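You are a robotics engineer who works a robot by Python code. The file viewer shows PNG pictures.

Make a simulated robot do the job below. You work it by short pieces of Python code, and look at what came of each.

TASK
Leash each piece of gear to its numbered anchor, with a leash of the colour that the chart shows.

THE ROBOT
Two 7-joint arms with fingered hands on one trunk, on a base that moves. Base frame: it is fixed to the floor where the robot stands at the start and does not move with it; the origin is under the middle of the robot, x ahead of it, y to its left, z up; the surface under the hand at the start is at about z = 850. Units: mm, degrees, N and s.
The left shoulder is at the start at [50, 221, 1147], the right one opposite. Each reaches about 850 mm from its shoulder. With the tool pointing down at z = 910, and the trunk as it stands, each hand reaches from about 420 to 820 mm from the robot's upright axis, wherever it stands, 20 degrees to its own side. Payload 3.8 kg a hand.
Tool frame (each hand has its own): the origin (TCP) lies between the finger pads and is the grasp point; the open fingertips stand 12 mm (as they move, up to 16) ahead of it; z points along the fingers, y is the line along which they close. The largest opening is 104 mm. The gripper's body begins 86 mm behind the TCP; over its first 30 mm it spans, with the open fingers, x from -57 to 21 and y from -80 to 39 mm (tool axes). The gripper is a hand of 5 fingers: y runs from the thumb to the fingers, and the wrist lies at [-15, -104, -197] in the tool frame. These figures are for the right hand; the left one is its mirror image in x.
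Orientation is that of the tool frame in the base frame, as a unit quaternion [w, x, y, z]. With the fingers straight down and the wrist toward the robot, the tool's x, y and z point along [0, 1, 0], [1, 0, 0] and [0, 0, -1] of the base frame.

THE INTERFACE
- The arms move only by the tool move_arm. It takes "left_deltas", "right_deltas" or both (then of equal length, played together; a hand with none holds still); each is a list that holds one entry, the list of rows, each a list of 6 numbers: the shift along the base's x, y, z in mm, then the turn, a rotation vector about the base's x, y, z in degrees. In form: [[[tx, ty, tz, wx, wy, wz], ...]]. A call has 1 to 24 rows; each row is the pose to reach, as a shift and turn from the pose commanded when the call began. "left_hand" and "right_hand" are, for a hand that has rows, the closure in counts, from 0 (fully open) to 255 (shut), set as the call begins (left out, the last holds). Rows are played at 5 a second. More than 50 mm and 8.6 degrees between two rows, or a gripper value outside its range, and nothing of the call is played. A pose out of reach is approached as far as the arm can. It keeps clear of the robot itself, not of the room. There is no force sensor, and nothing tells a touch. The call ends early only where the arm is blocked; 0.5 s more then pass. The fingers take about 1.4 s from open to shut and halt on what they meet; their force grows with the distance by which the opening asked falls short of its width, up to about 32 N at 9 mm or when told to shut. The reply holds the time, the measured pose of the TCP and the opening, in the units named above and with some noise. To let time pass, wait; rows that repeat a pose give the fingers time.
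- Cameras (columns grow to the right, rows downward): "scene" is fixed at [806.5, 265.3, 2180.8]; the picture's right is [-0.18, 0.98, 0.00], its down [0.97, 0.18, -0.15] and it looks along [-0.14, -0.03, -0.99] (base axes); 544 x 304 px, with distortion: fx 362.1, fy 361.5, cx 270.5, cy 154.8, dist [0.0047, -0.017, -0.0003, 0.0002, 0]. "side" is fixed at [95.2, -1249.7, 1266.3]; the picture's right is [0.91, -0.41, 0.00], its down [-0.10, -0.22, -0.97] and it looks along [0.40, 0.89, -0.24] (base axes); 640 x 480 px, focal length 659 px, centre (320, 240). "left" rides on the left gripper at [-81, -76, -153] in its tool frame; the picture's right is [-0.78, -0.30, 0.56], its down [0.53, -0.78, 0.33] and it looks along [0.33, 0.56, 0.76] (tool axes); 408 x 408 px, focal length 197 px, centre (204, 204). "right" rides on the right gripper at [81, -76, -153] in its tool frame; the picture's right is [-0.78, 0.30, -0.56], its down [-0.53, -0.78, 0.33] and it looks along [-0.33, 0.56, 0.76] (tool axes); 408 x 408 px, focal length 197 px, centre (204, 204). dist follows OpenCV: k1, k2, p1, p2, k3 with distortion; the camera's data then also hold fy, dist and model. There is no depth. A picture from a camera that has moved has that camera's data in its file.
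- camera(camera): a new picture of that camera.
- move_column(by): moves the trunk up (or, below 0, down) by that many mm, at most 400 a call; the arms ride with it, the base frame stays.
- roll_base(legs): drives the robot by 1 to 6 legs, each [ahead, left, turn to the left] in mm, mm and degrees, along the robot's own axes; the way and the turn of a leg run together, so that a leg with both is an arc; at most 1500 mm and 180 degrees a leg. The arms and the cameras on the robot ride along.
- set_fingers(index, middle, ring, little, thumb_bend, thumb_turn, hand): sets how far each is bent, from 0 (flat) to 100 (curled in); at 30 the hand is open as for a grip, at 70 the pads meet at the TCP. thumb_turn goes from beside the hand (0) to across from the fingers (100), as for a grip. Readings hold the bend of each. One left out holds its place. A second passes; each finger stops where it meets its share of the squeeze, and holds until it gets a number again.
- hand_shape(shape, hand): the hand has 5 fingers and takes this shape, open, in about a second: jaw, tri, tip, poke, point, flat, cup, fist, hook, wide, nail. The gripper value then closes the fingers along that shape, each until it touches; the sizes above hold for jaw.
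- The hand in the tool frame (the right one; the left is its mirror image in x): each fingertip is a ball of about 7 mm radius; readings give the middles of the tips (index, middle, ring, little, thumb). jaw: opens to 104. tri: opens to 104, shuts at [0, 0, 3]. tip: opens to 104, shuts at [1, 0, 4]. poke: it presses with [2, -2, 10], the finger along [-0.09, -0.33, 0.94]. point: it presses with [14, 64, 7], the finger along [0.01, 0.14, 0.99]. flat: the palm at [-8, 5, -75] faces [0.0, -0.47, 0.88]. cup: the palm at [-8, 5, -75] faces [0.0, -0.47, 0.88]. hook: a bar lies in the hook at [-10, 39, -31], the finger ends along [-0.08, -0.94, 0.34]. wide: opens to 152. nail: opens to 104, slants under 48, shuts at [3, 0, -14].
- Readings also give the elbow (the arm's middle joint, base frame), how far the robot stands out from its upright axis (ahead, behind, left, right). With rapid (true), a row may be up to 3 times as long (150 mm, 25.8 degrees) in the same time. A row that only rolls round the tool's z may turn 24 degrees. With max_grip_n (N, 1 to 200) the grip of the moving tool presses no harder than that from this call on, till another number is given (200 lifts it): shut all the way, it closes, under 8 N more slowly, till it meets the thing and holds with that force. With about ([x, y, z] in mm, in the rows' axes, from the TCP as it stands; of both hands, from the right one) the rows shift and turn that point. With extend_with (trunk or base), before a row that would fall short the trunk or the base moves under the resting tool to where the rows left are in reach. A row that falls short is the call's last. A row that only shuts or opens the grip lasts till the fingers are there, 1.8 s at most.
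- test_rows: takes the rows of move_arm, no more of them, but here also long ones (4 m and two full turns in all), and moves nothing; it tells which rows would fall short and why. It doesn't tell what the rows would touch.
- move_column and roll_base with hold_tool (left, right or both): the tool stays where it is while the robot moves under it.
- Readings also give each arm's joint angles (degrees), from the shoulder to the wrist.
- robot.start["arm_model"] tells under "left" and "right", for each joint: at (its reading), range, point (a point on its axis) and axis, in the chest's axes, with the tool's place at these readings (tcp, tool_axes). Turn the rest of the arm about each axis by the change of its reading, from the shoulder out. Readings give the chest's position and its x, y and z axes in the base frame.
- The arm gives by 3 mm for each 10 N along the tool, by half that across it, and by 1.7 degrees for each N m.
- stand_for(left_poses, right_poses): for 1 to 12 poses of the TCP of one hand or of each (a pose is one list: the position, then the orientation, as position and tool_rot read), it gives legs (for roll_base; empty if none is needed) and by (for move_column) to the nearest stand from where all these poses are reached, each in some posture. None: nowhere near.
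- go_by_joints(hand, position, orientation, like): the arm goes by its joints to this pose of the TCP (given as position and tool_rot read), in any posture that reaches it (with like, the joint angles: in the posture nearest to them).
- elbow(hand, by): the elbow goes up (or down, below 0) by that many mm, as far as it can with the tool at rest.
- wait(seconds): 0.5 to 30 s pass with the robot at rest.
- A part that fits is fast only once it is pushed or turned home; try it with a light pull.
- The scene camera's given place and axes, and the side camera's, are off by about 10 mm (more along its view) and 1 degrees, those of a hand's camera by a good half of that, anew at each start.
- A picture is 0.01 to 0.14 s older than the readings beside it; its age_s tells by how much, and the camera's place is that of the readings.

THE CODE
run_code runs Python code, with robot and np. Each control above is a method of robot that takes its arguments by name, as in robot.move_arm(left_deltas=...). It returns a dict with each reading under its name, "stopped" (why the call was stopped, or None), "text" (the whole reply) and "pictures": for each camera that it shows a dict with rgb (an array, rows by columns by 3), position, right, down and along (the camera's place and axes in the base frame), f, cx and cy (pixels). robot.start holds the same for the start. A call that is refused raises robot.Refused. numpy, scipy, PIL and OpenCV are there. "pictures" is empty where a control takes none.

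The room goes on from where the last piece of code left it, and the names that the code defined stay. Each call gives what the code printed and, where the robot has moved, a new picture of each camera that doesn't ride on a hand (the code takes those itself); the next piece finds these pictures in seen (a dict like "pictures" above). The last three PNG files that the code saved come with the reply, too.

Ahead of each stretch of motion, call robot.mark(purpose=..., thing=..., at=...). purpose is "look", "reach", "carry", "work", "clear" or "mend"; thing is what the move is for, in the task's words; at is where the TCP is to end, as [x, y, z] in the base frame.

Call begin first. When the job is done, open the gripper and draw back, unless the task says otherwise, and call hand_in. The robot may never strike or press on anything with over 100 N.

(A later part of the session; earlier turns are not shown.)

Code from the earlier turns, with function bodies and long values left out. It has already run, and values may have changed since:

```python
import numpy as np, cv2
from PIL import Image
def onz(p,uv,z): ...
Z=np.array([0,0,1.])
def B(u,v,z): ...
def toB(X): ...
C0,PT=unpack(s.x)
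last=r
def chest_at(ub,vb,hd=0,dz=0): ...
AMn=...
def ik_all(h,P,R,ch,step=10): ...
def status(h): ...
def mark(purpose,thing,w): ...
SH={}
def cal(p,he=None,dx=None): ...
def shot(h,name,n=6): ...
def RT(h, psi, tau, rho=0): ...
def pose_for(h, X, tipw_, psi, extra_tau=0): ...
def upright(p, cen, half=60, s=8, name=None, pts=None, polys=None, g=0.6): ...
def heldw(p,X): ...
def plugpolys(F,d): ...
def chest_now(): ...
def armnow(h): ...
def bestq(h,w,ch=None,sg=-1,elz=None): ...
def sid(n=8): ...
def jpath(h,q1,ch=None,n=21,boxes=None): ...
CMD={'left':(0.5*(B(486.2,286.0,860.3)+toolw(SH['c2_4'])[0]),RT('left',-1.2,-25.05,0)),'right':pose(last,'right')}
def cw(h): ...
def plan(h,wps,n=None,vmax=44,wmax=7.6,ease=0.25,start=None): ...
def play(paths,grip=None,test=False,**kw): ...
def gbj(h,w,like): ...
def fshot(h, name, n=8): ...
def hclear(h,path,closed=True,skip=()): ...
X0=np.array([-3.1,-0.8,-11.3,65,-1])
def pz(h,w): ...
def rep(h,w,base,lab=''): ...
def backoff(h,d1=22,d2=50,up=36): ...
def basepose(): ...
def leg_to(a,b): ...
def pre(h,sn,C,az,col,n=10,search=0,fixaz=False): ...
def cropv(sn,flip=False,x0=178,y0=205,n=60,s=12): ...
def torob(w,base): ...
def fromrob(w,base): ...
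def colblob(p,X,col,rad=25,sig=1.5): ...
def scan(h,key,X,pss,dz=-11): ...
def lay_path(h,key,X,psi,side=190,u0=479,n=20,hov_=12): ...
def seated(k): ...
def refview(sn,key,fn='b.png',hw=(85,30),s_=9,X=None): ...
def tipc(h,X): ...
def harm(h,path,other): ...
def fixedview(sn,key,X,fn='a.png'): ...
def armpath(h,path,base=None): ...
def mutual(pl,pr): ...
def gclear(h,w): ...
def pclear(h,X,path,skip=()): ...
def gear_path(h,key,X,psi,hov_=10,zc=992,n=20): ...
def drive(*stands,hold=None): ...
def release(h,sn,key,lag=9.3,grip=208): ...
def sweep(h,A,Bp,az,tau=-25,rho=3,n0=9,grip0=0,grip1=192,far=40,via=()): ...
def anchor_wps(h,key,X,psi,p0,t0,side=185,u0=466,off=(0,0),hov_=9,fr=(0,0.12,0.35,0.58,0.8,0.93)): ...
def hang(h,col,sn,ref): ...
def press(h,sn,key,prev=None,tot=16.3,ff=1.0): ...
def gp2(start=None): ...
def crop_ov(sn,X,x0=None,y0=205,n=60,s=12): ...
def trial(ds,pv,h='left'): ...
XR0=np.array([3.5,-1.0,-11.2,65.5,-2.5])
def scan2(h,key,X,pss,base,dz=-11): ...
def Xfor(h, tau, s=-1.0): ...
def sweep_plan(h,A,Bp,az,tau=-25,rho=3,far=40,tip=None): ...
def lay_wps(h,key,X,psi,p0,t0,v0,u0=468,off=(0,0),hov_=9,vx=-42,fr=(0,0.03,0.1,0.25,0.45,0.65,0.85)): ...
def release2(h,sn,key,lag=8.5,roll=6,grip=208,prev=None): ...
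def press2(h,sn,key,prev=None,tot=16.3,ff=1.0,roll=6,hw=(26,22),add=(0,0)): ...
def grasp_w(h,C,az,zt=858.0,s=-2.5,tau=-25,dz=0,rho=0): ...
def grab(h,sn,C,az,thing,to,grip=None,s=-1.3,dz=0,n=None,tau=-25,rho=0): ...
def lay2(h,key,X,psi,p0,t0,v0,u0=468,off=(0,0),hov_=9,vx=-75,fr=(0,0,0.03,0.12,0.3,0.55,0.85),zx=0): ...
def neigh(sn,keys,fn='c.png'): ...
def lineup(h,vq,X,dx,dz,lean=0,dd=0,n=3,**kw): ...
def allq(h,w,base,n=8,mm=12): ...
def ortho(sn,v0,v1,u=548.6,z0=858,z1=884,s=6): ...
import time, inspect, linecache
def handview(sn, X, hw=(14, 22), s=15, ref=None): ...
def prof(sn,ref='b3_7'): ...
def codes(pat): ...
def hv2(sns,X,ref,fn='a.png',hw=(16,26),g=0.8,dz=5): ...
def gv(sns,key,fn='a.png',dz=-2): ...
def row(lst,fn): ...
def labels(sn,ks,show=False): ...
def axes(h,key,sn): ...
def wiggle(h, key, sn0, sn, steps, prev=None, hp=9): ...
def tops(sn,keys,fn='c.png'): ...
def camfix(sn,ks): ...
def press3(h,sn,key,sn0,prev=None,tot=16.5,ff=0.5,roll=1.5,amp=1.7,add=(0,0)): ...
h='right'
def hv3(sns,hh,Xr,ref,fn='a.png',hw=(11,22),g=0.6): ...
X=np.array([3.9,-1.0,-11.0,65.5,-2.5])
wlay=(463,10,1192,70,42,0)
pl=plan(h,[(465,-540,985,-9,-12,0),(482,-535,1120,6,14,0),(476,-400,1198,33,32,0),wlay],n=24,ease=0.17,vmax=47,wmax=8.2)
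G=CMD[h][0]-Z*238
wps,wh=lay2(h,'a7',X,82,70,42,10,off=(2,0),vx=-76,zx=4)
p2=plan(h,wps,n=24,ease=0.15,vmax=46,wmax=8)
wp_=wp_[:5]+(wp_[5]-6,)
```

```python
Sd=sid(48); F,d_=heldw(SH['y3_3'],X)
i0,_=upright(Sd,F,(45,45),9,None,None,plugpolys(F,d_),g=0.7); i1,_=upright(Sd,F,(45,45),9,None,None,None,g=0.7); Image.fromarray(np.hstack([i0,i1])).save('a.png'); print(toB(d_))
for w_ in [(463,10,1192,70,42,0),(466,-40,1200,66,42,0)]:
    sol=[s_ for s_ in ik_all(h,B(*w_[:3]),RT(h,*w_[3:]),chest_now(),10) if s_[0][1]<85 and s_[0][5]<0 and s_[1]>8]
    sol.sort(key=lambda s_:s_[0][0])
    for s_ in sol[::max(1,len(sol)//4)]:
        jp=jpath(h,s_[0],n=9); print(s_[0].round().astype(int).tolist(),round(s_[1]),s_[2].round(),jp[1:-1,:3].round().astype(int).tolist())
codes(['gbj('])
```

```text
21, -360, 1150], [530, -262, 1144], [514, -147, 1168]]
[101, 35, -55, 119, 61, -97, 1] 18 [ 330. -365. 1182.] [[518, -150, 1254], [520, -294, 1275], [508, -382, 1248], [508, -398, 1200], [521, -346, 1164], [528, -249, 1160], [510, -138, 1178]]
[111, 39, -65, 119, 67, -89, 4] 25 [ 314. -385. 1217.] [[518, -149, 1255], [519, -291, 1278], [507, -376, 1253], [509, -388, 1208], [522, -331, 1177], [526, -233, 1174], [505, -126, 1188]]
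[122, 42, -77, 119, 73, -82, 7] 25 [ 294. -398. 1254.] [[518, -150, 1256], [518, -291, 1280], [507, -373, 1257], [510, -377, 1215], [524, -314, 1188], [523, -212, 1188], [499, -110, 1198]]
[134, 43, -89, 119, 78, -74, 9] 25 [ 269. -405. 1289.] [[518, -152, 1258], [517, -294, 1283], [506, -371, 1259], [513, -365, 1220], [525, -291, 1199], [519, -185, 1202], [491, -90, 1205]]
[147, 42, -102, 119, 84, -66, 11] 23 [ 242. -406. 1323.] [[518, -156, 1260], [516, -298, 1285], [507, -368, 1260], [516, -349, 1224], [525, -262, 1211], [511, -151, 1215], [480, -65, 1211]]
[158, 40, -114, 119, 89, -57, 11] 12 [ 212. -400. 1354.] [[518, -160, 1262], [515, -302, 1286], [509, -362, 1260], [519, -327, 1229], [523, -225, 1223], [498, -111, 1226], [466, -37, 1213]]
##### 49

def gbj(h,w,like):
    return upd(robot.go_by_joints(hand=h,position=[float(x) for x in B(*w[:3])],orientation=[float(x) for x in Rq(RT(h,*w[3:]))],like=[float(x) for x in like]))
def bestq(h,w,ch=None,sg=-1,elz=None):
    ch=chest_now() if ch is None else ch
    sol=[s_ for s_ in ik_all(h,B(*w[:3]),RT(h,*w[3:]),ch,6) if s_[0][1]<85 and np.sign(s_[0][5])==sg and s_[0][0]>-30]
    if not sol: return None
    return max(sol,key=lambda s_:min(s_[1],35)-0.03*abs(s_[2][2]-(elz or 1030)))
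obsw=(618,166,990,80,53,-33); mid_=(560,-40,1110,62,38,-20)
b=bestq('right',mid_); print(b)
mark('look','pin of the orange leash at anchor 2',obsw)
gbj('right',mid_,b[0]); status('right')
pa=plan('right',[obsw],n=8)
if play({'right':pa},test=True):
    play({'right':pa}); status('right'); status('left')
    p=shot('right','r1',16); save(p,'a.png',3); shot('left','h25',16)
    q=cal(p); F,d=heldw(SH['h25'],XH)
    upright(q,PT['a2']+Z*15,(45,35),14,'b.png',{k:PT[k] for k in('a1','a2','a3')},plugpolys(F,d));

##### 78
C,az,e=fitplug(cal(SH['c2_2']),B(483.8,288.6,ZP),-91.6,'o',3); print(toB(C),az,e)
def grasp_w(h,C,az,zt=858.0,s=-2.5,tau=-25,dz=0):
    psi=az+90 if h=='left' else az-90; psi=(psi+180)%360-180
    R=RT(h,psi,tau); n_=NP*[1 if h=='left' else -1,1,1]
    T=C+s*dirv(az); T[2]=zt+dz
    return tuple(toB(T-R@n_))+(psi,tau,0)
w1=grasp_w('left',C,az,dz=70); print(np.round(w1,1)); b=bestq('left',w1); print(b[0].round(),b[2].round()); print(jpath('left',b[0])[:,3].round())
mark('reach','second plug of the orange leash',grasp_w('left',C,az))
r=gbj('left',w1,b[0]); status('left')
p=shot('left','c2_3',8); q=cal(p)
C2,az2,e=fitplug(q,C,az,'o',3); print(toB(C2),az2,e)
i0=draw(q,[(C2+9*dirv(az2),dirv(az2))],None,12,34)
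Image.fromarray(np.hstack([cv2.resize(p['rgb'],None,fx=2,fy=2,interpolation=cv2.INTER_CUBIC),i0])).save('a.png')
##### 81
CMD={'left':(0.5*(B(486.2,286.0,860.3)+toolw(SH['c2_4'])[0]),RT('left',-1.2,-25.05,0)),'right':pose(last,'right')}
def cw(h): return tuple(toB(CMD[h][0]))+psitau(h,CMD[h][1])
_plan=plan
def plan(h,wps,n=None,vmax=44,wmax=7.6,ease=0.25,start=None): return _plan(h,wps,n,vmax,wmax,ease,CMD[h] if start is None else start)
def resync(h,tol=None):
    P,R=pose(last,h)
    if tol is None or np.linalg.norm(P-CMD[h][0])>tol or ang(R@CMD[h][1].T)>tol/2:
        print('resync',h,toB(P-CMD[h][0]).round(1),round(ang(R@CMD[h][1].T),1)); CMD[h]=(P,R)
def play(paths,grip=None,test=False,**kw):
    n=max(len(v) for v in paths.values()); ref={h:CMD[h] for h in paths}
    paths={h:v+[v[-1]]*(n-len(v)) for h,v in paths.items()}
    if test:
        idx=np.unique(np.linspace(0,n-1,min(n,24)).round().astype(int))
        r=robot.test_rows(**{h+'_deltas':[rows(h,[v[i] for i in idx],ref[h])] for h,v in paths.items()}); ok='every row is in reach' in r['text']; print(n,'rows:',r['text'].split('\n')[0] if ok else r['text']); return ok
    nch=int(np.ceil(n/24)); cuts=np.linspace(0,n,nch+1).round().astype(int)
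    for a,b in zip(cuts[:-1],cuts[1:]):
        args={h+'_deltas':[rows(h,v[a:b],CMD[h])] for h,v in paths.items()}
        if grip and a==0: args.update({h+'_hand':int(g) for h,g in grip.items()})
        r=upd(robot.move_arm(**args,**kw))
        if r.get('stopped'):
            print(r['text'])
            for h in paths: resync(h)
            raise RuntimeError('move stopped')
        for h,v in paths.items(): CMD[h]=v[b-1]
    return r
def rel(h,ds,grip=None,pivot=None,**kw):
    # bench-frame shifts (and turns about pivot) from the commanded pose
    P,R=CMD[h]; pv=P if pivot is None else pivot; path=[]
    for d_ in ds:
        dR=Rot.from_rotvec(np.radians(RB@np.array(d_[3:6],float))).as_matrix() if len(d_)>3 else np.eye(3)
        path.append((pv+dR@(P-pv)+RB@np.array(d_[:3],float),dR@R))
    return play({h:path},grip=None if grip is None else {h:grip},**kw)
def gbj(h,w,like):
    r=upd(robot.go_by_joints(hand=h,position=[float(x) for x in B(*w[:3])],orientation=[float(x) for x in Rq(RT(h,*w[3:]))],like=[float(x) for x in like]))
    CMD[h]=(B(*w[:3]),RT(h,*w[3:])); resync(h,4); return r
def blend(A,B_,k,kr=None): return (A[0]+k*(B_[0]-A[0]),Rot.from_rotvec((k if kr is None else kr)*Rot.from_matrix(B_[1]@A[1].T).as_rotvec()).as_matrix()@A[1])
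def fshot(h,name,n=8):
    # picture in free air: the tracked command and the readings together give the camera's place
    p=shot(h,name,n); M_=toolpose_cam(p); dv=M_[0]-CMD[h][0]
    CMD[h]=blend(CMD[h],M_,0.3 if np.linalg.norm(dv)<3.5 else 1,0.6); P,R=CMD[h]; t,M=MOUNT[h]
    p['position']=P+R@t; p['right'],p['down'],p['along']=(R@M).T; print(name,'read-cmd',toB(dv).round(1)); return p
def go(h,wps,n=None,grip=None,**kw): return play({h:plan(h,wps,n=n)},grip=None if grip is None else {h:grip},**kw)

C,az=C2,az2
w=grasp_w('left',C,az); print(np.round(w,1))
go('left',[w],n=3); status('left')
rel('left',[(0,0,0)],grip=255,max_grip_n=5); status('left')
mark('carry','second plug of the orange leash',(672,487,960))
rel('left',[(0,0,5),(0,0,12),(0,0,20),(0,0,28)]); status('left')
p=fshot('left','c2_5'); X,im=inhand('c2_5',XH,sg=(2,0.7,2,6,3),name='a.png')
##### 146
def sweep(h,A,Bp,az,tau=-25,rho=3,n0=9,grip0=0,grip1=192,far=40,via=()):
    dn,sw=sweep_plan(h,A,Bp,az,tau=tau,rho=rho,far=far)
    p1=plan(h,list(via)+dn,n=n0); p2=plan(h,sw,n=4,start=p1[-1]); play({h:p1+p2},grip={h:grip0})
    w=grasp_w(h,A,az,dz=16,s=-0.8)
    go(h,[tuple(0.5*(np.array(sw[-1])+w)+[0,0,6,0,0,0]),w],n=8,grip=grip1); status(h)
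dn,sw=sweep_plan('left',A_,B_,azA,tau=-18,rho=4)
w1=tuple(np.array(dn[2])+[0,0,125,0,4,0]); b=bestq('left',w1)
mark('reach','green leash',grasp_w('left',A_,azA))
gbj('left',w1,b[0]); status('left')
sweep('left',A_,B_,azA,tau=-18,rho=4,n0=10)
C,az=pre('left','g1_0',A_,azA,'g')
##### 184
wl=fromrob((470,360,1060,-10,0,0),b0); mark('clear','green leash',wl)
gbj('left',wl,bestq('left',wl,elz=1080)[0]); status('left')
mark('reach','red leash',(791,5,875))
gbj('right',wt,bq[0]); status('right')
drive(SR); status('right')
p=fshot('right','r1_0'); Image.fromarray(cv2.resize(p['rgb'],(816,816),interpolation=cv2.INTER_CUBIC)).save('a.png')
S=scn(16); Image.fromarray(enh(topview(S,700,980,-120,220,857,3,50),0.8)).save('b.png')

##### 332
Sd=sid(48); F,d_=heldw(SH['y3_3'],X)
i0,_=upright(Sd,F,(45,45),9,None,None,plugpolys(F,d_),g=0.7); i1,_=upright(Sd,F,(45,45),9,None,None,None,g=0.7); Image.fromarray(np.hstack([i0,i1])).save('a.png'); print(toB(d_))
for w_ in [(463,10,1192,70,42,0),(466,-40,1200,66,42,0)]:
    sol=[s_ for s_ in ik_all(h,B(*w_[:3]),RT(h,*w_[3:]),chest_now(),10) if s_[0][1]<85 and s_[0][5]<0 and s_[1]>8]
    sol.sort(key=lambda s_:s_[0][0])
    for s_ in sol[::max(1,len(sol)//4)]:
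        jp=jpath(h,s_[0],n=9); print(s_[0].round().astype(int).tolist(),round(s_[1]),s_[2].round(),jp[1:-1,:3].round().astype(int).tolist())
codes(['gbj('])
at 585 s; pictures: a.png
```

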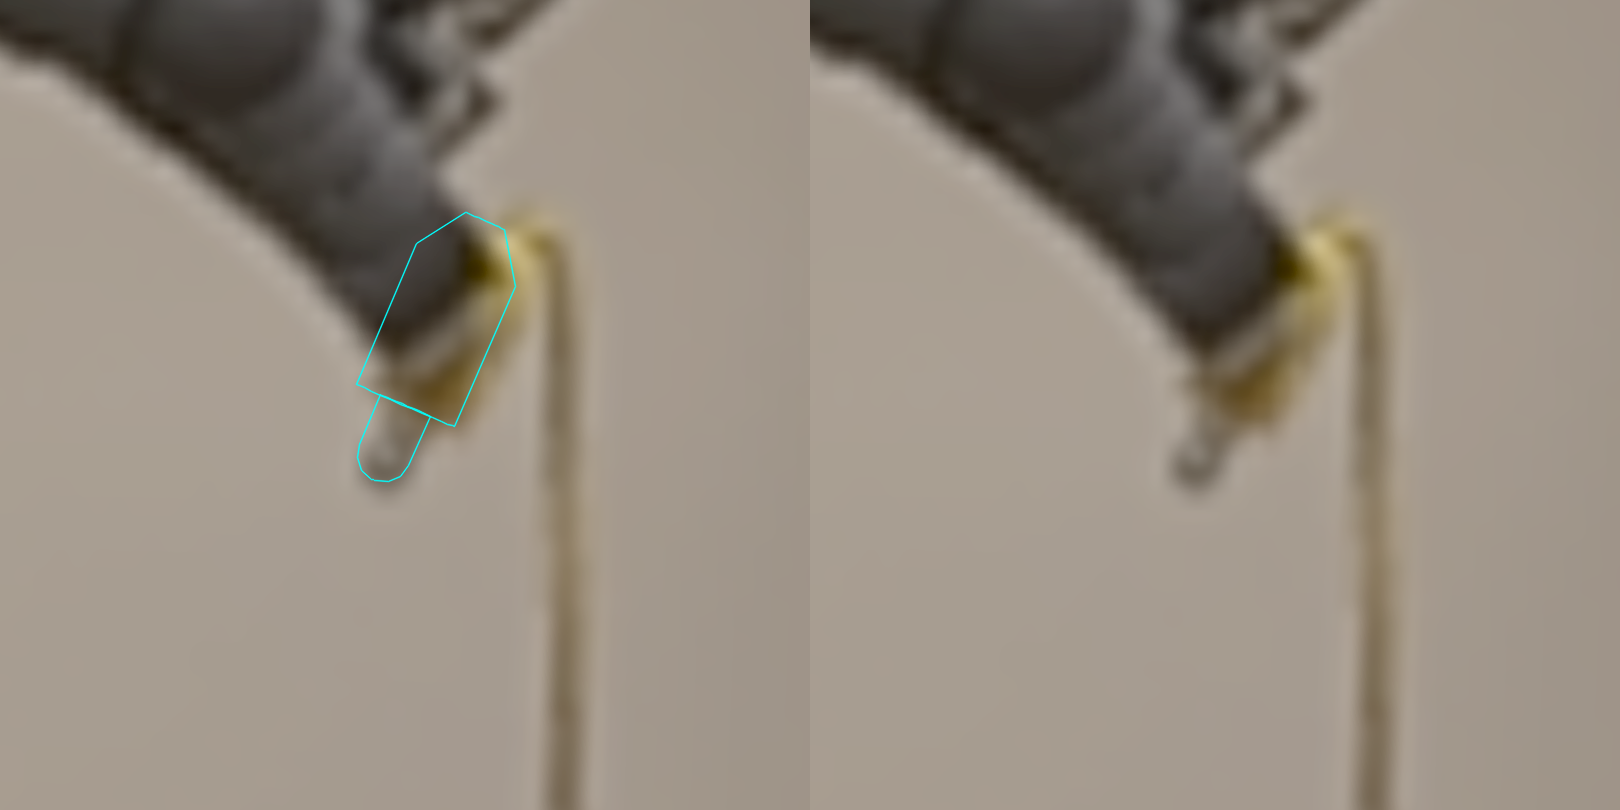

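```python
X=np.array([3.9,-1.0,-10.0,70.5,-4.0])
wps,wh=lay2(h,'a7',X,82,70,42,10,off=(8,5),vx=-76,zx=4)
wp_=pose_for(h,X,PT['a7']-Z*12,82); wp_=wp_[:5]+(wp_[5]-5,)
def flipm(h,w,base,n=5):
    sol=[s_ for s_ in ik_all(h,B(*w[:3]),RT(h,*w[3:]),chest_at(*base),n) if s_[0][1]>92 and s_[0][5]<0]
    if not sol: return None
    s_=max(sol,key=lambda s_:s_[1]); return round(s_[1]),s_[0].round().astype(int).tolist(),s_[2].round().astype(int).tolist()
def normm(h,w,base):
    b=bestq(h,w,chest_at(*base)); return None if b is None else round(b[1])
wk=grasp_w('left',B(470,35,857),-95); wg8=pose_for('left',X0,PT['g8']-Z*9,-30)
t0=time.time()
for base in[(-15,60,8),(-15,120,8),(-15,-40,25),(-15,20,20),(0,100,15),(20,160,0),(-15,-40,35)]:
    print(base,'press',flipm(h,wp_,base),'mid',(flipm(h,wps[6],base) or [None])[0],'start',(flipm(h,wps[1],base) or [None])[0],'left',normm('left',wk,base),normm('left',wg8,base))
print(time.time()-t0)
```

```text
(-15, 60, 8) press None mid None start 8 left 37 24
(-15, 120, 8) press None mid 4 start 5 left 41 11
(-15, -40, 25) press None mid 0 start 6 left 45 12
(-15, 20, 20) press None mid 4 start 3 left 43 10
(0, 100, 15) press None mid 9 start None left 37 6
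(20, 160, 0) press None mid 4 start 3 left 35 21
(-15, -40, 35) press None mid 10 start None left 32 None
4.109259128570557
at 585 s; pictures: none, as the robot has not moved
```

```python
P0=toB(CMD[h][0])
for w_ in [(470,-150,1215,62,40,0),(475,-200,1215,60,40,0),(480,-240,1215,58,38,0)]:
    sol=[s_ for s_ in ik_all(h,B(*w_[:3]),RT(h,*w_[3:]),chest_now(),10) if s_[0][1]<85 and s_[0][5]<0 and s_[1]>12]
    sol.sort(key=lambda s_:s_[0][0]); print(w_)
    for s_ in sol[::max(1,len(sol)//5)]:
        jp=jpath(h,s_[0],n=21)[:,:3]; e_=np.array(w_[:3])-P0; t_=((jp-P0)@e_/(e_@e_)).clip(0,1); dev=np.linalg.norm(jp-P0-t_[:,None]*e_,axis=1).max()
        print('  ',s_[0].round().astype(int).tolist(),round(s_[1]),s_[2].round(),'dev %d zmin %d vmin %d u %d..%d'%(dev,jp[:,2].min(),jp[:,1].min(),jp[:,0].min(),jp[:,0].max()))
```

```text
(470, -150, 1215, 62, 40, 0)
   [93, 49, -39, 123, 69, -100, -8] 15 [ 294. -430. 1154.] dev 246 zmin 1185 vmin -395 u 463..514
   [103, 55, -51, 123, 74, -92, -5] 21 [ 272. -453. 1186.] dev 241 zmin 1192 vmin -389 u 463..513
   [118, 60, -68, 123, 80, -84, -3] 21 [ 247. -469. 1219.] dev 240 zmin 1192 vmin -388 u 463..513
   [136, 62, -88, 123, 85, -76, -2] 21 [ 219. -477. 1254.] dev 243 zmin 1192 vmin -389 u 463..514
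   [155, 60, -108, 123, 91, -67, -2] 15 [ 190. -478. 1287.] dev 243 zmin 1192 vmin -390 u 463..515
(475, -200, 1215, 60, 40, 0)
   [86, 54, -30, 124, 70, -101, -13] 14 [ 274. -454. 1137.] dev 198 zmin 1192 vmin -397 u 463..512
   [96, 61, -43, 124, 76, -93, -11] 20 [ 249. -477. 1167.] dev 193 zmin 1192 vmin -392 u 463..512
   [113, 67, -62, 124, 81, -85, -9] 20 [ 222. -492. 1200.] dev 196 zmin 1192 vmin -394 u 463..512
   [137, 69, -88, 124, 86, -76, -8] 20 [ 194. -500. 1233.] dev 207 zmin 1192 vmin -405 u 463..512
(480, -240, 1215, 58, 38, 0)
   [81, 58, -24, 122, 72, -101, -17] 14 [ 257. -469. 1128.] dev 165 zmin 1192 vmin -404 u 463..511
   [91, 66, -36, 122, 78, -93, -15] 22 [ 231. -491. 1157.] dev 160 zmin 1192 vmin -398 u 463..511
   [109, 72, -58, 122, 84, -85, -14] 22 [ 204. -506. 1188.] dev 167 zmin 1192 vmin -403 u 463..512
   [140, 74, -91, 122, 89, -77, -13] 22 [ 175. -513. 1221.] dev 185 zmin 1192 vmin -421 u 463..513
at 585 s; pictures: none, as the robot has not moved
```

```python
w_=(478,-222,1215,59,39,0)
sol=[s_ for s_ in ik_all(h,B(*w_[:3]),RT(h,*w_[3:]),chest_now(),10) if s_[0][1]<85 and s_[0][5]<0 and s_[1]>12]; s_=min(sol,key=lambda s_:abs(s_[0][0]-96)); print(s_[0].round())
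mark('mend','right arm posture, with the yellow leash',w_)
gbj(h,w_,s_[0]); status(h)
pl=plan(h,[(461,5,1180,70,44,0)],n=10,ease=0.3)
wps,wh=lay2(h,'a7',X,82,70,44,10,off=(8,5),vx=-76,zx=4); p2=plan(h,wps,n=24,ease=0.15,vmax=46,wmax=8,start=pl[-1])
play({h:pl[1::2]+p2[1:12:2]+p2[12:]+[(B(*wp_[:3]),RT(h,*wp_[3:]))]},test=True)
```

```text
[ 93.  64. -39. 123.  77. -93. -13.]
Traceback (most recent call last):
  File "code335", line 4, in <module>
    gbj(h,w_,s_[0]); status(h)
    ~~~^^^^^^^^^^^^
  File "code81", line 34, in gbj
    r=upd(robot.go_by_joints(hand=h,position=[float(x) for x in B(*w[:3])],orientation=[float(x) for x in Rq(RT(h,*w[3:]))],like=[float(x) for x in like]))
          ~~~~~~~~~~~~~~~~~~^^^^^^^^^^^^^^^^^^^^^^^^^^^^^^^^^^^^^^^^^^^^^^^^^^^^^^^^^^^^^^^^^^^^^^^^^^^^^^^^^^^^^^^^^^^^^^^^^^^^^^^^^^^^^^^^^^^^^^^^^^^^^^
Refused: it found no way there; nothing moved
at 585 s; pictures: scene, side
```

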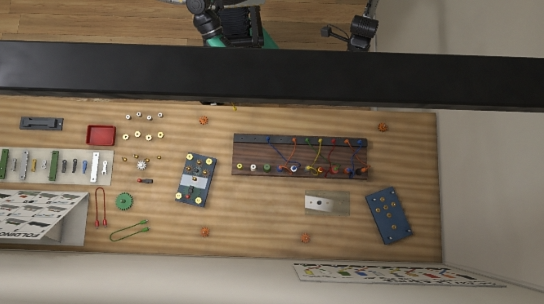

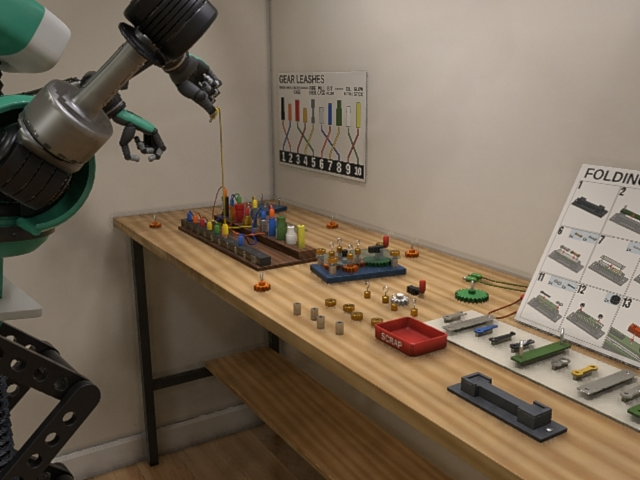

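```python
done=False
for w_ in [(485,-270,1215,57,38,0),(495,-320,1215,52,36,0),(505,-370,1215,48,34,0)]:
    sol=[s_ for s_ in ik_all(h,B(*w_[:3]),RT(h,*w_[3:]),chest_now(),10) if s_[0][1]<86 and s_[0][5]<0 and s_[1]>10]
    for q1 in(92,78):
        s_=min(sol,key=lambda s_:abs(s_[0][0]-q1)); jp=jpath(h,s_[0],n=21)[:,:3]; lin=P0+np.linspace(0,1,21)[:,None]*(np.array(w_[:3])-P0)
        print(w_,s_[0].round(),'vmin %d zmin %d umax %d, same-time dev %d'%(jp[:,1].min(),jp[:,2].min(),jp[:,0].max(),np.linalg.norm(jp-lin,axis=1).max()))
        try:
            mark('mend','right arm posture, with the yellow leash',w_); gbj(h,w_,s_[0]); done=True; break
        except robot.Refused as e: print(e)
    if done: break
status(h)
```

```text
(485, -270, 1215, 57, 38, 0) [ 85.  68. -30. 120.  79. -93. -19.] vmin -402 zmin 1192 umax 511, same-time dev 264
right t 587.4 pos [ 485.6 -270.4 1215.9] psi,tau,roll [57.1 37.8 -0. ] w 5.2 tips [4.6, 7.4, -13.3] [3.4, -13.4, -15.3] el [  85. -498. 1307.] q [ 20. 120.  18. 120. 108. -54. -21.]
at 588 s; pictures: scene, side
```

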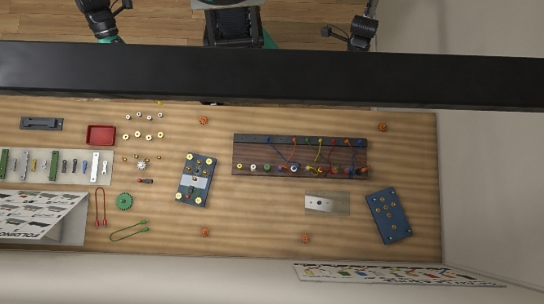

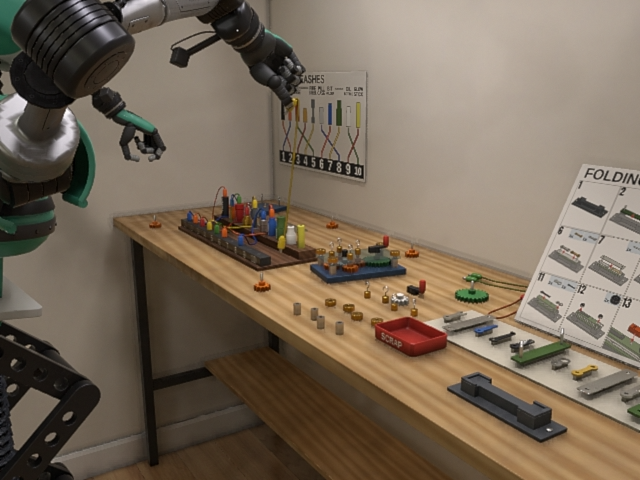

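```python
w_=cw(h); P0=toB(CMD[h][0])
sol=[s_ for s_ in ik_all(h,B(*w_[:3]),RT(h,*w_[3:]),chest_now(),12) if s_[0][1]<88 and s_[0][5]<0 and s_[1]>6]; sol.sort(key=lambda s_:s_[0][0])
for s_ in sol[::max(1,len(sol)//7)]:
    jp=jpath(h,s_[0],n=21)[:,:3]; print(s_[0].round().astype(int).tolist(),round(s_[1]),s_[2].round(),'dev %d zmin %d'%(np.linalg.norm(jp-P0,axis=1).max(),jp[:,2].min()))
r=robot.test_rows(right_deltas=[[[0,0,0,0,0,0]]]); print(r['text'][:300])
```

```text
[77, 60, -19, 120, 72, -101, -21] 14 [ 245. -480. 1121.] dev 77 zmin 1194
[88, 70, -34, 120, 80, -91, -18] 24 [ 213. -504. 1155.] dev 79 zmin 1196
[118, 77, -68, 120, 86, -81, -17] 24 [ 179. -519. 1193.] dev 88 zmin 1193
every row is in reach
right fingertips at the last pose, as now bent (base frame): [[511.0, -189.0, 1223.0], [492.0, -192.0, 1262.0], [499.0, -199.0, 1278.0], [504.0, -202.0, 1291.0], [501.0, -208.0, 1225.0]]
at 590 s; pictures: scene, side
```

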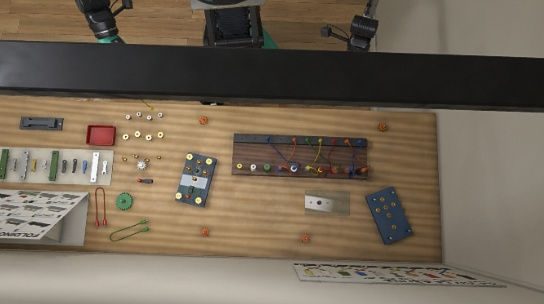

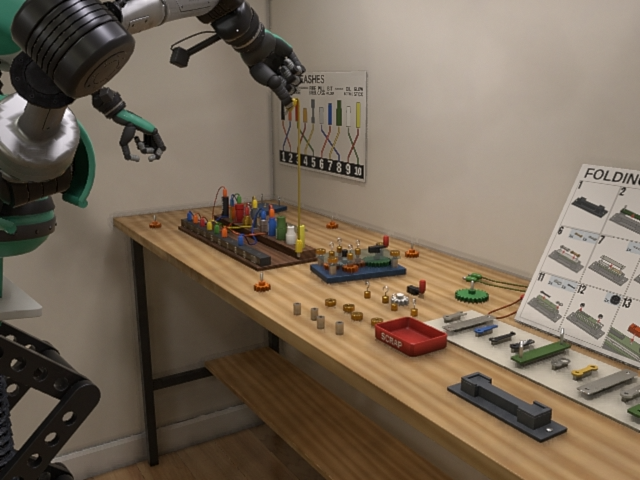

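```python
s_=min(sol,key=lambda s_:abs(s_[0][0]-88)); mark('mend','right arm posture, with the yellow leash',w_)
gbj(h,w_,s_[0]); status(h)
pl=plan(h,[(461,5,1180,70,44,0)],n=11,ease=0.3)
wps,wh=lay2(h,'a7',X,82,70,44,10,off=(8,5),vx=-76,zx=4); p2=plan(h,wps,n=24,ease=0.15,vmax=46,wmax=8,start=pl[-1])
play({h:pl[2::2]+p2[1:12:2]+p2[12:]+[(B(*wp_[:3]),RT(h,*wp_[3:]))]},test=True)
```

```text
right t 590.8 pos [ 485.5 -270.4 1216. ] psi,tau,roll [56.9 37.8  0.1] w 4.5 tips [4.6, 7.4, -13.3] [3.4, -13.4, -15.3] el [  85. -498. 1307.] q [ 20. 120.  18. 120. 108. -54. -21.]
24 rows: right hand would fall short: row 9, 10, 11, 12, 13, 14, 15, 16, 17, 18, 19, 20, 21, 22, 23, 24 (row 9: joint 2 at its end (1 is at the shoulder); short by 37.0 mm and 1.0 degrees; another posture of the arm reaches the last pose; with extend_with the robot looks for a place from which the rows are in reach)
right fingertips at the last pose, as now bent (base frame): [[529.0, 271.0, 889.0], [494.0, 256.0, 912.0], [493.0, 250.0, 930.0], [492.0, 247.0, 943.0], [527.0, 250.0, 887.0]]
at 591 s; pictures: scene, side
```

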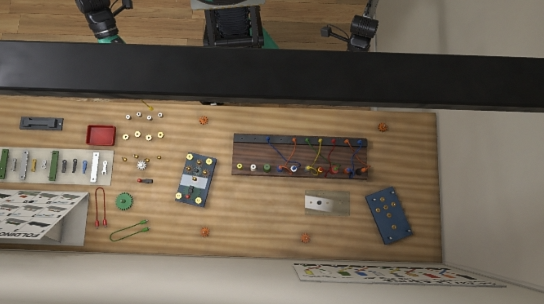

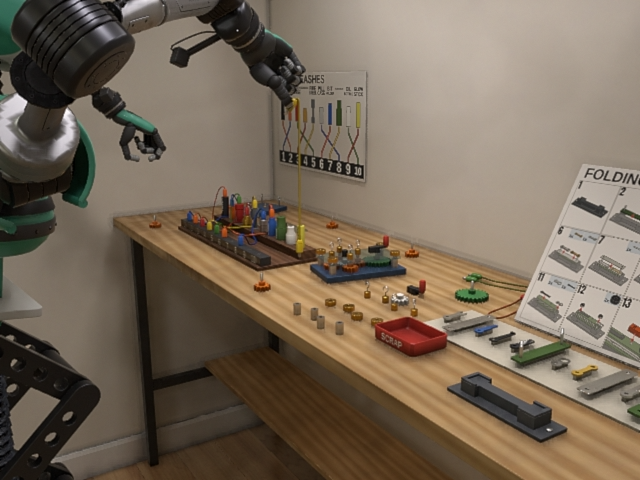

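```python
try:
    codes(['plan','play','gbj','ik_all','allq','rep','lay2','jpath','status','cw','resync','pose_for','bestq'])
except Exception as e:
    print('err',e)
print(status('right'))
```

```text
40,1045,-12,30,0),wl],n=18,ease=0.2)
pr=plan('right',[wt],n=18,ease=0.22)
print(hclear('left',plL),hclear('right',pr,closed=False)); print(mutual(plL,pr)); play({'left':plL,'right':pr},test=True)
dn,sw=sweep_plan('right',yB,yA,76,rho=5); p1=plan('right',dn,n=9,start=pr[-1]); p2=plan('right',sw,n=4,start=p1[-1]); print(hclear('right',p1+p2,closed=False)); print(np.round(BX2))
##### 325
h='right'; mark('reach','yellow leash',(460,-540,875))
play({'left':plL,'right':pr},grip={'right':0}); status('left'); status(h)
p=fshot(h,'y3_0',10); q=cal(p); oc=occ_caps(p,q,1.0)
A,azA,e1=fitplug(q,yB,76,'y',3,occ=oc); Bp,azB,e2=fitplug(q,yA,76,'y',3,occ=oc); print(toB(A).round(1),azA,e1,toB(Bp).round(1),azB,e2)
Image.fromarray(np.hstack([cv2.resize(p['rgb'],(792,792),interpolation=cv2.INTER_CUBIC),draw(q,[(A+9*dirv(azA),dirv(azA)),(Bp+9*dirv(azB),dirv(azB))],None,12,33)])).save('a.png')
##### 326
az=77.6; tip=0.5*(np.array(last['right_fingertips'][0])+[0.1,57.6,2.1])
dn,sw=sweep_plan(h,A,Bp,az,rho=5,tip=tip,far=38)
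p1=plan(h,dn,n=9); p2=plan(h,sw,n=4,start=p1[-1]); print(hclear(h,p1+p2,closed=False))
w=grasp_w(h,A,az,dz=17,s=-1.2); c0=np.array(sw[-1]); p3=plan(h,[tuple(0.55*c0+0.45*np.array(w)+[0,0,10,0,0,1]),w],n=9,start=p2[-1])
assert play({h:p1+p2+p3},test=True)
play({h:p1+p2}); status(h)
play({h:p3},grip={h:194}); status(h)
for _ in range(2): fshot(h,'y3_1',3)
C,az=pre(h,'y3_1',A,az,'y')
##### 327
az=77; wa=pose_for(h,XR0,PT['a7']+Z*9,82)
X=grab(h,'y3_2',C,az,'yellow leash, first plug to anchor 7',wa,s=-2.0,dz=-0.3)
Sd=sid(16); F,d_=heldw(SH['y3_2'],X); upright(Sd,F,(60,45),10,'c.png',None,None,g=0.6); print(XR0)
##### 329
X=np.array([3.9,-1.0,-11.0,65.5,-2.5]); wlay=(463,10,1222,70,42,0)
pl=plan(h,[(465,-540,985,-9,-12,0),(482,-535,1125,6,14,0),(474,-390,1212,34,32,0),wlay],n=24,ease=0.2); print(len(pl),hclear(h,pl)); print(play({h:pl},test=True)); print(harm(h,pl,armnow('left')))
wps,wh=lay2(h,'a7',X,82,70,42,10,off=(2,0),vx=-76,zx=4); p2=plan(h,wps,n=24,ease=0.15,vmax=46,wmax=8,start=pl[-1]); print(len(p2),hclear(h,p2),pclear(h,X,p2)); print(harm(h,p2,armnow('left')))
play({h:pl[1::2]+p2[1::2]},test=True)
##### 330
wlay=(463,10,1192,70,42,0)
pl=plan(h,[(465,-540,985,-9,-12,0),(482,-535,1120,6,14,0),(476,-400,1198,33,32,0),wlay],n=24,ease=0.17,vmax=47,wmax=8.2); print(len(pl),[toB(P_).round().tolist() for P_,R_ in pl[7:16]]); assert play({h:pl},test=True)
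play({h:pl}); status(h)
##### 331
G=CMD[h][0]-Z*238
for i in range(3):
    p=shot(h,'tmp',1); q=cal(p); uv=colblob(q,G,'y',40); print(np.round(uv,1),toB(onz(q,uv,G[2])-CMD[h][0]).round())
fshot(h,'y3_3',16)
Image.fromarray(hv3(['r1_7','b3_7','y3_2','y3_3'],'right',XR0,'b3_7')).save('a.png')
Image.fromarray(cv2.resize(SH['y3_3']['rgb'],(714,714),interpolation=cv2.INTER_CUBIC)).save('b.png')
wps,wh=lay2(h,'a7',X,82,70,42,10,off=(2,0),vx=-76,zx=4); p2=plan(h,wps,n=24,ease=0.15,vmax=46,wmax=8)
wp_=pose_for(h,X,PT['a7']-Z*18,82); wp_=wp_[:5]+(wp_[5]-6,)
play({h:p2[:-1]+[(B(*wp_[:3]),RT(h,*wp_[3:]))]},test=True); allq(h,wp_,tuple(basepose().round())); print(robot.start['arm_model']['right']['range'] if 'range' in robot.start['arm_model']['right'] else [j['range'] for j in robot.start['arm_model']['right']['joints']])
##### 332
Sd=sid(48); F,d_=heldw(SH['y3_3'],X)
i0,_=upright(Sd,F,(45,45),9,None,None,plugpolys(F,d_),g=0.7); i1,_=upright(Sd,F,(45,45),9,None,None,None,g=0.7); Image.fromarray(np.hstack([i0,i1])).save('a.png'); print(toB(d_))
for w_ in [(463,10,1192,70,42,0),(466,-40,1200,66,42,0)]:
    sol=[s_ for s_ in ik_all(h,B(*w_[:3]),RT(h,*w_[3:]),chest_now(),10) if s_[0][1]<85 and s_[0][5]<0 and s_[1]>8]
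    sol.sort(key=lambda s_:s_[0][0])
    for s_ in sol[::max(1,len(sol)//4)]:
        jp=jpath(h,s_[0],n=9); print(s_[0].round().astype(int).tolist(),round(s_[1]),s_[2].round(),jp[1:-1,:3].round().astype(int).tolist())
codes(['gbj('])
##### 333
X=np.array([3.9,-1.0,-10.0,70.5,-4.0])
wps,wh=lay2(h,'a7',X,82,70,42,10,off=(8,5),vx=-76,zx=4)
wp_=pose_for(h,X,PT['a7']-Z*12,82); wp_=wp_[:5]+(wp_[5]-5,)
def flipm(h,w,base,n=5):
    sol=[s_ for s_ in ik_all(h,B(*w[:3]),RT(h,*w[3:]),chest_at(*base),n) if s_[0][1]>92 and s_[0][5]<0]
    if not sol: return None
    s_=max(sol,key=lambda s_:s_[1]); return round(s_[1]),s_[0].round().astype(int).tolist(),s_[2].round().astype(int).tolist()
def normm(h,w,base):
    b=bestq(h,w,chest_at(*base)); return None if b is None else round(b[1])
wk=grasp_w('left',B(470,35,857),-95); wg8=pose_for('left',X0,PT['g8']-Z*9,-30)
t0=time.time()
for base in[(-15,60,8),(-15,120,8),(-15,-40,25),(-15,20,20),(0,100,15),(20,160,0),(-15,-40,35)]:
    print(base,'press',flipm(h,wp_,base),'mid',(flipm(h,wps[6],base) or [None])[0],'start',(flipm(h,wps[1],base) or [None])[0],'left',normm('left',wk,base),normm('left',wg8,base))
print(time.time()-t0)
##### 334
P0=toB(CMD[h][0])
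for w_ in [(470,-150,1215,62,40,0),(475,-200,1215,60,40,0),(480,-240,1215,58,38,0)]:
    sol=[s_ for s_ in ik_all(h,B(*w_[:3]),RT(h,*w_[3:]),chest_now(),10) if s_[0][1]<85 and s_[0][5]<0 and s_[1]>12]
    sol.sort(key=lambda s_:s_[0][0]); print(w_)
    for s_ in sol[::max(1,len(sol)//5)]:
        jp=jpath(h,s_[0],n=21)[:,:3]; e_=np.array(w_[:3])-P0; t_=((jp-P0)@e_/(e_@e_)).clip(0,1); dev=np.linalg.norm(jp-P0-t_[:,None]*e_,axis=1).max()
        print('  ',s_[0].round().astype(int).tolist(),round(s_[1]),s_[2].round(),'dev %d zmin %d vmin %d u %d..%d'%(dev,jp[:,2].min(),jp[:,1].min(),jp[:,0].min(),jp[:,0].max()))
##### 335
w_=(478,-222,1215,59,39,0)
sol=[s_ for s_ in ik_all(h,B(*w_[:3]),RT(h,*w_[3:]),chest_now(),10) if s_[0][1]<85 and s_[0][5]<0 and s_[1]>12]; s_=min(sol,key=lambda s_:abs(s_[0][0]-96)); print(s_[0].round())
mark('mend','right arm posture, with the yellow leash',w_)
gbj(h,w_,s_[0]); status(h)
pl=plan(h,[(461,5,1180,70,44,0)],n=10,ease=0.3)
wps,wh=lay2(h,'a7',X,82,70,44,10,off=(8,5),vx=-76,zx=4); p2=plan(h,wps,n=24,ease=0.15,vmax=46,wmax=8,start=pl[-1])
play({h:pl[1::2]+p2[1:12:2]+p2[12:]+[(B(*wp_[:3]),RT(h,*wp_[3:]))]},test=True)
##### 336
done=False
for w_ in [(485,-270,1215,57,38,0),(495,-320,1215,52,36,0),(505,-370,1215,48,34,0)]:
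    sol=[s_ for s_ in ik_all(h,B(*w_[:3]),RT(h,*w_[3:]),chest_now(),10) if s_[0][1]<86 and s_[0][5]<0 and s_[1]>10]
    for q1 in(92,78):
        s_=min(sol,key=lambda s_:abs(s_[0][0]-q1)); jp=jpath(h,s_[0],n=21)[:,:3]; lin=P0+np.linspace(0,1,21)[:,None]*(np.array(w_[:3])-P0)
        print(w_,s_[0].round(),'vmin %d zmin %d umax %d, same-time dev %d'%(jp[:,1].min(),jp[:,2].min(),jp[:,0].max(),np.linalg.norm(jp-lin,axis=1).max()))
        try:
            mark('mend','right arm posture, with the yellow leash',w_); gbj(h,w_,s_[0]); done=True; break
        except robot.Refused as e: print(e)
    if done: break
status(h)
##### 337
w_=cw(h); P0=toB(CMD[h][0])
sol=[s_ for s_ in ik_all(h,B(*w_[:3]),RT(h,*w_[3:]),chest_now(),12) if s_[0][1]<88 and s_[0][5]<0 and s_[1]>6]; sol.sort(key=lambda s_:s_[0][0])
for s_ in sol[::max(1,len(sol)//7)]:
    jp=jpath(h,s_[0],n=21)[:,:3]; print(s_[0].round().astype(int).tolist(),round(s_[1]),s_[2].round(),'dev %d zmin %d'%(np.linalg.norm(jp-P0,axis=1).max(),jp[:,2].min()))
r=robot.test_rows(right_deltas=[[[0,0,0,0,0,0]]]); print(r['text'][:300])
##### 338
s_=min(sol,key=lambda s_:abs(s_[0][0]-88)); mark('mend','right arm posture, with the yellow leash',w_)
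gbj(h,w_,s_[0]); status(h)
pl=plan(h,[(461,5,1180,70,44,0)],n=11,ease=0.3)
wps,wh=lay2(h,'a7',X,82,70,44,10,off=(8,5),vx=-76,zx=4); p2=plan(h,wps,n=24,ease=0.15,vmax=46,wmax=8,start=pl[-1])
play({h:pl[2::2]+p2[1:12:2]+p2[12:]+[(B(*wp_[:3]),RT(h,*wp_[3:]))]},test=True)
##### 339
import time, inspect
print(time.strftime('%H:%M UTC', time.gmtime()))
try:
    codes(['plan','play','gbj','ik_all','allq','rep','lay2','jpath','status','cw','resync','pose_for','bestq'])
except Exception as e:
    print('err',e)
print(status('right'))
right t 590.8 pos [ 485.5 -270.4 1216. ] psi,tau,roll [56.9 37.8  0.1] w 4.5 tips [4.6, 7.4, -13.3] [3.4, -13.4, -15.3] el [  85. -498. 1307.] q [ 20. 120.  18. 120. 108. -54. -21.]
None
at 591 s; pictures: none, as the robot has not moved
```

```python
import inspect
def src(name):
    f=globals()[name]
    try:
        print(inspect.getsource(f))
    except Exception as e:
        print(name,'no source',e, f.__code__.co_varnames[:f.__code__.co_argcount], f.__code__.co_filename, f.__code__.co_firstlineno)
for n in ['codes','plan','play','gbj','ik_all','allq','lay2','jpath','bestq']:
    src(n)
```

```text
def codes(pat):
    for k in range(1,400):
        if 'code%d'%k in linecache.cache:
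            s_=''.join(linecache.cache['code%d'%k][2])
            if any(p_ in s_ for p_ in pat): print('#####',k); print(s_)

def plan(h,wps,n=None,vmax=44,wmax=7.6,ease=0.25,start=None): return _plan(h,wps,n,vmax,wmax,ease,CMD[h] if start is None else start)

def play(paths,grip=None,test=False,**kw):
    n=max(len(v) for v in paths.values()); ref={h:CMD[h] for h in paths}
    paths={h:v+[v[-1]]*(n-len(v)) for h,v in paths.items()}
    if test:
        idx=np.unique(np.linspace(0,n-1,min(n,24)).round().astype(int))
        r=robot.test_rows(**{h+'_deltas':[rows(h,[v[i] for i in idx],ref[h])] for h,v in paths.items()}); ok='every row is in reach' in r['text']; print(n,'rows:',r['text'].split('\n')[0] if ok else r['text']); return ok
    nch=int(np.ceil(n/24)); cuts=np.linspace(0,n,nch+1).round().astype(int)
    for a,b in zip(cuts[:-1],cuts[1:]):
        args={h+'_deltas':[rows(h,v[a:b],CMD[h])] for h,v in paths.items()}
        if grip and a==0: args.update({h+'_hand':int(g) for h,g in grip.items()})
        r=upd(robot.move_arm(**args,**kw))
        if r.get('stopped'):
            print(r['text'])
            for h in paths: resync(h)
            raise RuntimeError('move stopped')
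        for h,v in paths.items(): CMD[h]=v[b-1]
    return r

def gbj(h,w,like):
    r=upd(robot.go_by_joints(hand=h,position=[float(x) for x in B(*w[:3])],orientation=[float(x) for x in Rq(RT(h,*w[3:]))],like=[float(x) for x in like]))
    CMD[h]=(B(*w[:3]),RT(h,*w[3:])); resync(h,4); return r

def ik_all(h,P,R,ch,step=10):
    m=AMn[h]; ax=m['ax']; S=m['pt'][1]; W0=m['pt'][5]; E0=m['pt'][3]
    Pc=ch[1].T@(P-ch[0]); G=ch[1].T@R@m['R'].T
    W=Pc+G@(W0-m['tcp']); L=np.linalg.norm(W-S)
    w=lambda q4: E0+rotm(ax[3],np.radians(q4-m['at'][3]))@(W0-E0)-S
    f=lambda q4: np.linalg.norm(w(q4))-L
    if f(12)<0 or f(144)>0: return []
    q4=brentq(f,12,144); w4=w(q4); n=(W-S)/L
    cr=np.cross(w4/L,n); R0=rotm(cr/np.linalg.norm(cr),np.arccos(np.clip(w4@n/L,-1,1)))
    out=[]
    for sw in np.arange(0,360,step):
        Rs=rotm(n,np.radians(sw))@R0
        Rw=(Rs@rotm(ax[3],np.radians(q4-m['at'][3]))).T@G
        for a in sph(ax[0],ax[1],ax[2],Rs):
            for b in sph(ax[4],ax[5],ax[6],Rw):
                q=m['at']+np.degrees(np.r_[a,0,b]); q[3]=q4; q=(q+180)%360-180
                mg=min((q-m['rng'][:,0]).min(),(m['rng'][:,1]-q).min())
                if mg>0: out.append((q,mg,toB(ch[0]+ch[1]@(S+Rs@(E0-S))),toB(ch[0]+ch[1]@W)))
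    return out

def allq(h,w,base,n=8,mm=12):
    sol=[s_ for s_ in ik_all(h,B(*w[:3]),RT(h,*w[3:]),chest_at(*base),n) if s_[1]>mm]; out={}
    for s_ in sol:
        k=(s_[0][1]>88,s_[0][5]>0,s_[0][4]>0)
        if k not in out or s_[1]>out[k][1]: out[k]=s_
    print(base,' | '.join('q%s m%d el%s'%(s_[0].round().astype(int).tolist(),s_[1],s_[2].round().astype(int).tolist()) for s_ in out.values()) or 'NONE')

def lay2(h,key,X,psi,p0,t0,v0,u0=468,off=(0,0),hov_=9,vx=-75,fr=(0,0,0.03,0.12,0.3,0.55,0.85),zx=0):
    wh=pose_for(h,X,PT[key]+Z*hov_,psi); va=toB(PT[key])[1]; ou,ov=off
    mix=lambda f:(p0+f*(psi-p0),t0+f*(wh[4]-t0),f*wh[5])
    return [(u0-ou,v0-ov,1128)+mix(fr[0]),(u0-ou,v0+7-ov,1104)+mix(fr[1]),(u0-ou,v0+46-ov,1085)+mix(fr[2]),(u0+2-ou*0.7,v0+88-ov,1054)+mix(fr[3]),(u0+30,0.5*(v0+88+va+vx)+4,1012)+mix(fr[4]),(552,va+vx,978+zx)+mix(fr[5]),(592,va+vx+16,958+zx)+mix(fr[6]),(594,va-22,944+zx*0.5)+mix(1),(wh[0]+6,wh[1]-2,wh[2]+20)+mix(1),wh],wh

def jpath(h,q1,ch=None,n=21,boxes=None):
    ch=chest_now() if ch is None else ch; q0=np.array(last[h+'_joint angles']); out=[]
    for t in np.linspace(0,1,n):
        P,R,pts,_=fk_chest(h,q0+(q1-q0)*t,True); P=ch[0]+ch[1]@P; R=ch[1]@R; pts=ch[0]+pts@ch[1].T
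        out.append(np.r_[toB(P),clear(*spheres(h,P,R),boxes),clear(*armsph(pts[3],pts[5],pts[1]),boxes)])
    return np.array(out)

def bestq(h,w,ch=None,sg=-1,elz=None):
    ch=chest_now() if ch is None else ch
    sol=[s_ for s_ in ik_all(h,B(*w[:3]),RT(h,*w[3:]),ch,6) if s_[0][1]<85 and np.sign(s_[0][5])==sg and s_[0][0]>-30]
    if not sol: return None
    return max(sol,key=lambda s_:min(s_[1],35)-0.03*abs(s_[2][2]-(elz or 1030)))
at 591 s; pictures: none, as the robot has not moved
```

```python
h='right'; m=AMn[h]; print(m['rng'].tolist()); print('at',m['at']); ch=chest_now()
S=ch[0]+ch[1]@m['pt'][1]; print('shoulder',toB(S).round(), 'axis1', (toB(S+ch[1]@m['ax'][0]*100)-toB(S)).round())
q0=np.array(last[h+'_joint angles']); print(q0)
P0=toB(CMD[h][0])
def devs(w_,s_):
    jp=jpath(h,s_[0],n=21)[:,:3]; e_=np.array(w_[:3])-P0
    t_=((jp-P0)@e_/max(e_@e_,1e-6)).clip(0,1); dev=np.linalg.norm(jp-P0-t_[:,None]*e_,axis=1).max()
    return dev,jp
for w_ in [cw(h),(470,-120,1200,62,40,0),(461,5,1180,70,44,0),(520,-380,1200,40,30,0),(540,-270,1200,57,30,0)]:
    sol=[s_ for s_ in ik_all(h,B(*w_[:3]),RT(h,*w_[3:]),ch,8) if s_[0][1]<90 and s_[0][5]<0 and s_[1]>5]; sol.sort(key=lambda s_:s_[0][0]); print(np.round(w_))
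    for s_ in sol[::max(1,len(sol)//6)]:
        dev,jp=devs(w_,s_)
        print('  ',s_[0].round().astype(int).tolist(),round(s_[1]),s_[2].round(),'dev %d z %d..%d v %d..%d u %d..%d'%(dev,jp[:,2].min(),jp[:,2].max(),jp[:,1].min(),jp[:,1].max(),jp[:,0].min(),jp[:,0].max()))
```

```text
[[-66.0, 170.0], [-23.0, 147.0], [-147.0, 147.0], [2.0, 144.0], [-164.0, 164.0], [-115.0, 115.0], [-172.0, 172.0]]
at [  99.14   28.04  -63.92   95.13 -120.84   98.84 -122.69]
shoulder [  60. -254. 1151.] axis1 [ 13. -99.  -0.]
[ 20.2 120.3  18.5 120.1 108.2 -53.5 -21.2]
[ 485. -270. 1215.   57.   38.   -0.]
   [73, 53, -12, 120, 67, -107, -23] 8 [ 265. -459. 1101.] dev 80 z 1193..1217 v -348..-269 u 476..486
   [77, 60, -19, 120, 72, -101, -21] 14 [ 245. -480. 1121.] dev 78 z 1194..1217 v -346..-269 u 475..485
   [83, 67, -28, 120, 77, -94, -19] 21 [ 224. -497. 1143.] dev 78 z 1195..1217 v -346..-269 u 474..485
   [95, 73, -43, 120, 82, -88, -18] 24 [ 202. -510. 1167.] dev 81 z 1195..1218 v -349..-269 u 473..485
   [118, 77, -68, 120, 86, -81, -17] 24 [ 179. -519. 1193.] dev 89 z 1193..1219 v -357..-269 u 472..485
   [151, 77, -103, 120, 91, -75, -17] 19 [ 156. -522. 1220.] dev 96 z 1187..1219 v -364..-269 u 471..485
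[ 470 -120 1200   62   40    0]
   [88, 40, -37, 124, 60, -105, -7] 10 [ 317. -395. 1132.] dev 72 z 1153..1215 v -331..-119 u 469..495
   [94, 45, -45, 124, 65, -99, -4] 16 [ 304. -417. 1158.] dev 68 z 1158..1215 v -329..-119 u 469..492
   [102, 50, -54, 124, 70, -93, -1] 20 [ 289. -435. 1185.] dev 65 z 1163..1215 v -328..-119 u 469..490
   [113, 54, -65, 124, 74, -86, 1] 20 [ 271. -448. 1213.] dev 63 z 1169..1215 v -328..-119 u 469..489
   [125, 56, -78, 124, 79, -80, 2] 20 [ 251. -457. 1241.] dev 62 z 1174..1215 v -328..-119 u 469..489
   [138, 57, -93, 124, 83, -73, 4] 20 [ 230. -462. 1270.] dev 60 z 1179..1215 v -328..-119 u 469..488
   [151, 55, -107, 124, 87, -67, 4] 19 [ 207. -461. 1297.] dev 57 z 1185..1216 v -325..-117 u 468..488
   [163, 53, -119, 124, 91, -60, 4] 7 [ 184. -456. 1324.] dev 53 z 1190..1216 v -322..-104 u 464..488
[ 461    5 1180   70   44    0]
   [83, 16, -42, 119, 41, -108, -11] 7 [ 348. -278. 1099.] dev 111 z 1108..1215 v -335..5 u 460..529
   [88, 21, -48, 119, 47, -103, -6] 12 [ 349. -302. 1124.] dev 101 z 1117..1215 v -332..5 u 460..524
   [94, 26, -53, 119, 52, -98, -1] 17 [ 346. -323. 1152.] dev 92 z 1126..1215 v -330..5 u 460..521
   [101, 30, -60, 119, 57, -93, 2] 22 [ 339. -341. 1181.] dev 82 z 1136..1215 v -327..5 u 460..518
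   [109, 33, -67, 119, 62, -87, 6] 25 [ 329. -355. 1211.] dev 72 z 1145..1215 v -325..5 u 460..515
   [117, 35, -76, 119, 66, -82, 8] 25 [ 316. -366. 1242.] dev 62 z 1155..1215 v -323..4 u 460..513
   [126, 36, -84, 119, 70, -75, 11] 25 [ 299. -373. 1272.] dev 57 z 1165..1215 v -322..4 u 460..511
   [135, 37, -93, 119, 74, -69, 13] 25 [ 281. -377. 1301.] dev 52 z 1174..1215 v -319..4 u 460..509
   [144, 36, -102, 119, 78, -63, 15] 25 [ 259. -376. 1328.] dev 49 z 1179..1215 v -316..4 u 458..508
   [152, 34, -110, 119, 82, -56, 16] 18 [ 236. -371. 1354.] dev 44 z 1179..1216 v -313..10 u 451..506
   [160, 31, -118, 119, 86, -50, 17] 10 [ 212. -362. 1377.] dev 41 z 1178..1216 v -310..23 u 440..505
[ 520 -380 1200   40   30    0]
   [69, 59, -8, 107, 63, -106, -24] 9 [ 238. -482. 1102.] dev 39 z 1197..1229 v -411..-270 u 485..519
   [71, 66, -15, 107, 69, -100, -21] 15 [ 218. -500. 1120.] dev 37 z 1197..1227 v -407..-270 u 485..519
   [78, 72, -25, 107, 74, -95, -19] 20 [ 198. -513. 1142.] dev 37 z 1195..1225 v -406..-270 u 485..519
   [93, 78, -44, 107, 79, -89, -18] 26 [ 178. -522. 1165.] dev 40 z 1192..1224 v -408..-270 u 484..519
   [127, 81, -82, 107, 84, -83, -17] 32 [ 158. -528. 1190.] dev 49 z 1181..1223 v -414..-270 u 479..519
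[ 540 -270 1200   57   30    0]
   [76, 47, -17, 106, 65, -105, -27] 10 [ 285. -436. 1101.] dev 107 z 1183..1223 v -376..-269 u 485..539
   [80, 54, -24, 106, 71, -99, -25] 16 [ 270. -457. 1119.] dev 103 z 1184..1222 v -373..-269 u 485..539
   [85, 60, -33, 106, 76, -94, -23] 21 [ 254. -474. 1140.] dev 102 z 1183..1221 v -371..-269 u 485..539
   [95, 65, -46, 106, 81, -88, -22] 27 [ 236. -488. 1163.] dev 102 z 1183..1221 v -371..-269 u 485..539
   [108, 69, -63, 106, 87, -82, -22] 33 [ 219. -498. 1188.] dev 104 z 1180..1220 v -372..-269 u 485..539
   [127, 71, -84, 106, 92, -76, -22] 38 [ 201. -503. 1213.] dev 105 z 1176..1220 v -374..-269 u 485..539
   [147, 70, -107, 106, 97, -70, -22] 23 [ 184. -505. 1240.] dev 103 z 1172..1219 v -371..-267 u 484..539
   [163, 67, -127, 106, 103, -64, -23] 7 [ 167. -501. 1267.] dev 97 z 1168..1218 v -365..-250 u 484..539
at 591 s; pictures: none, as the robot has not moved
```

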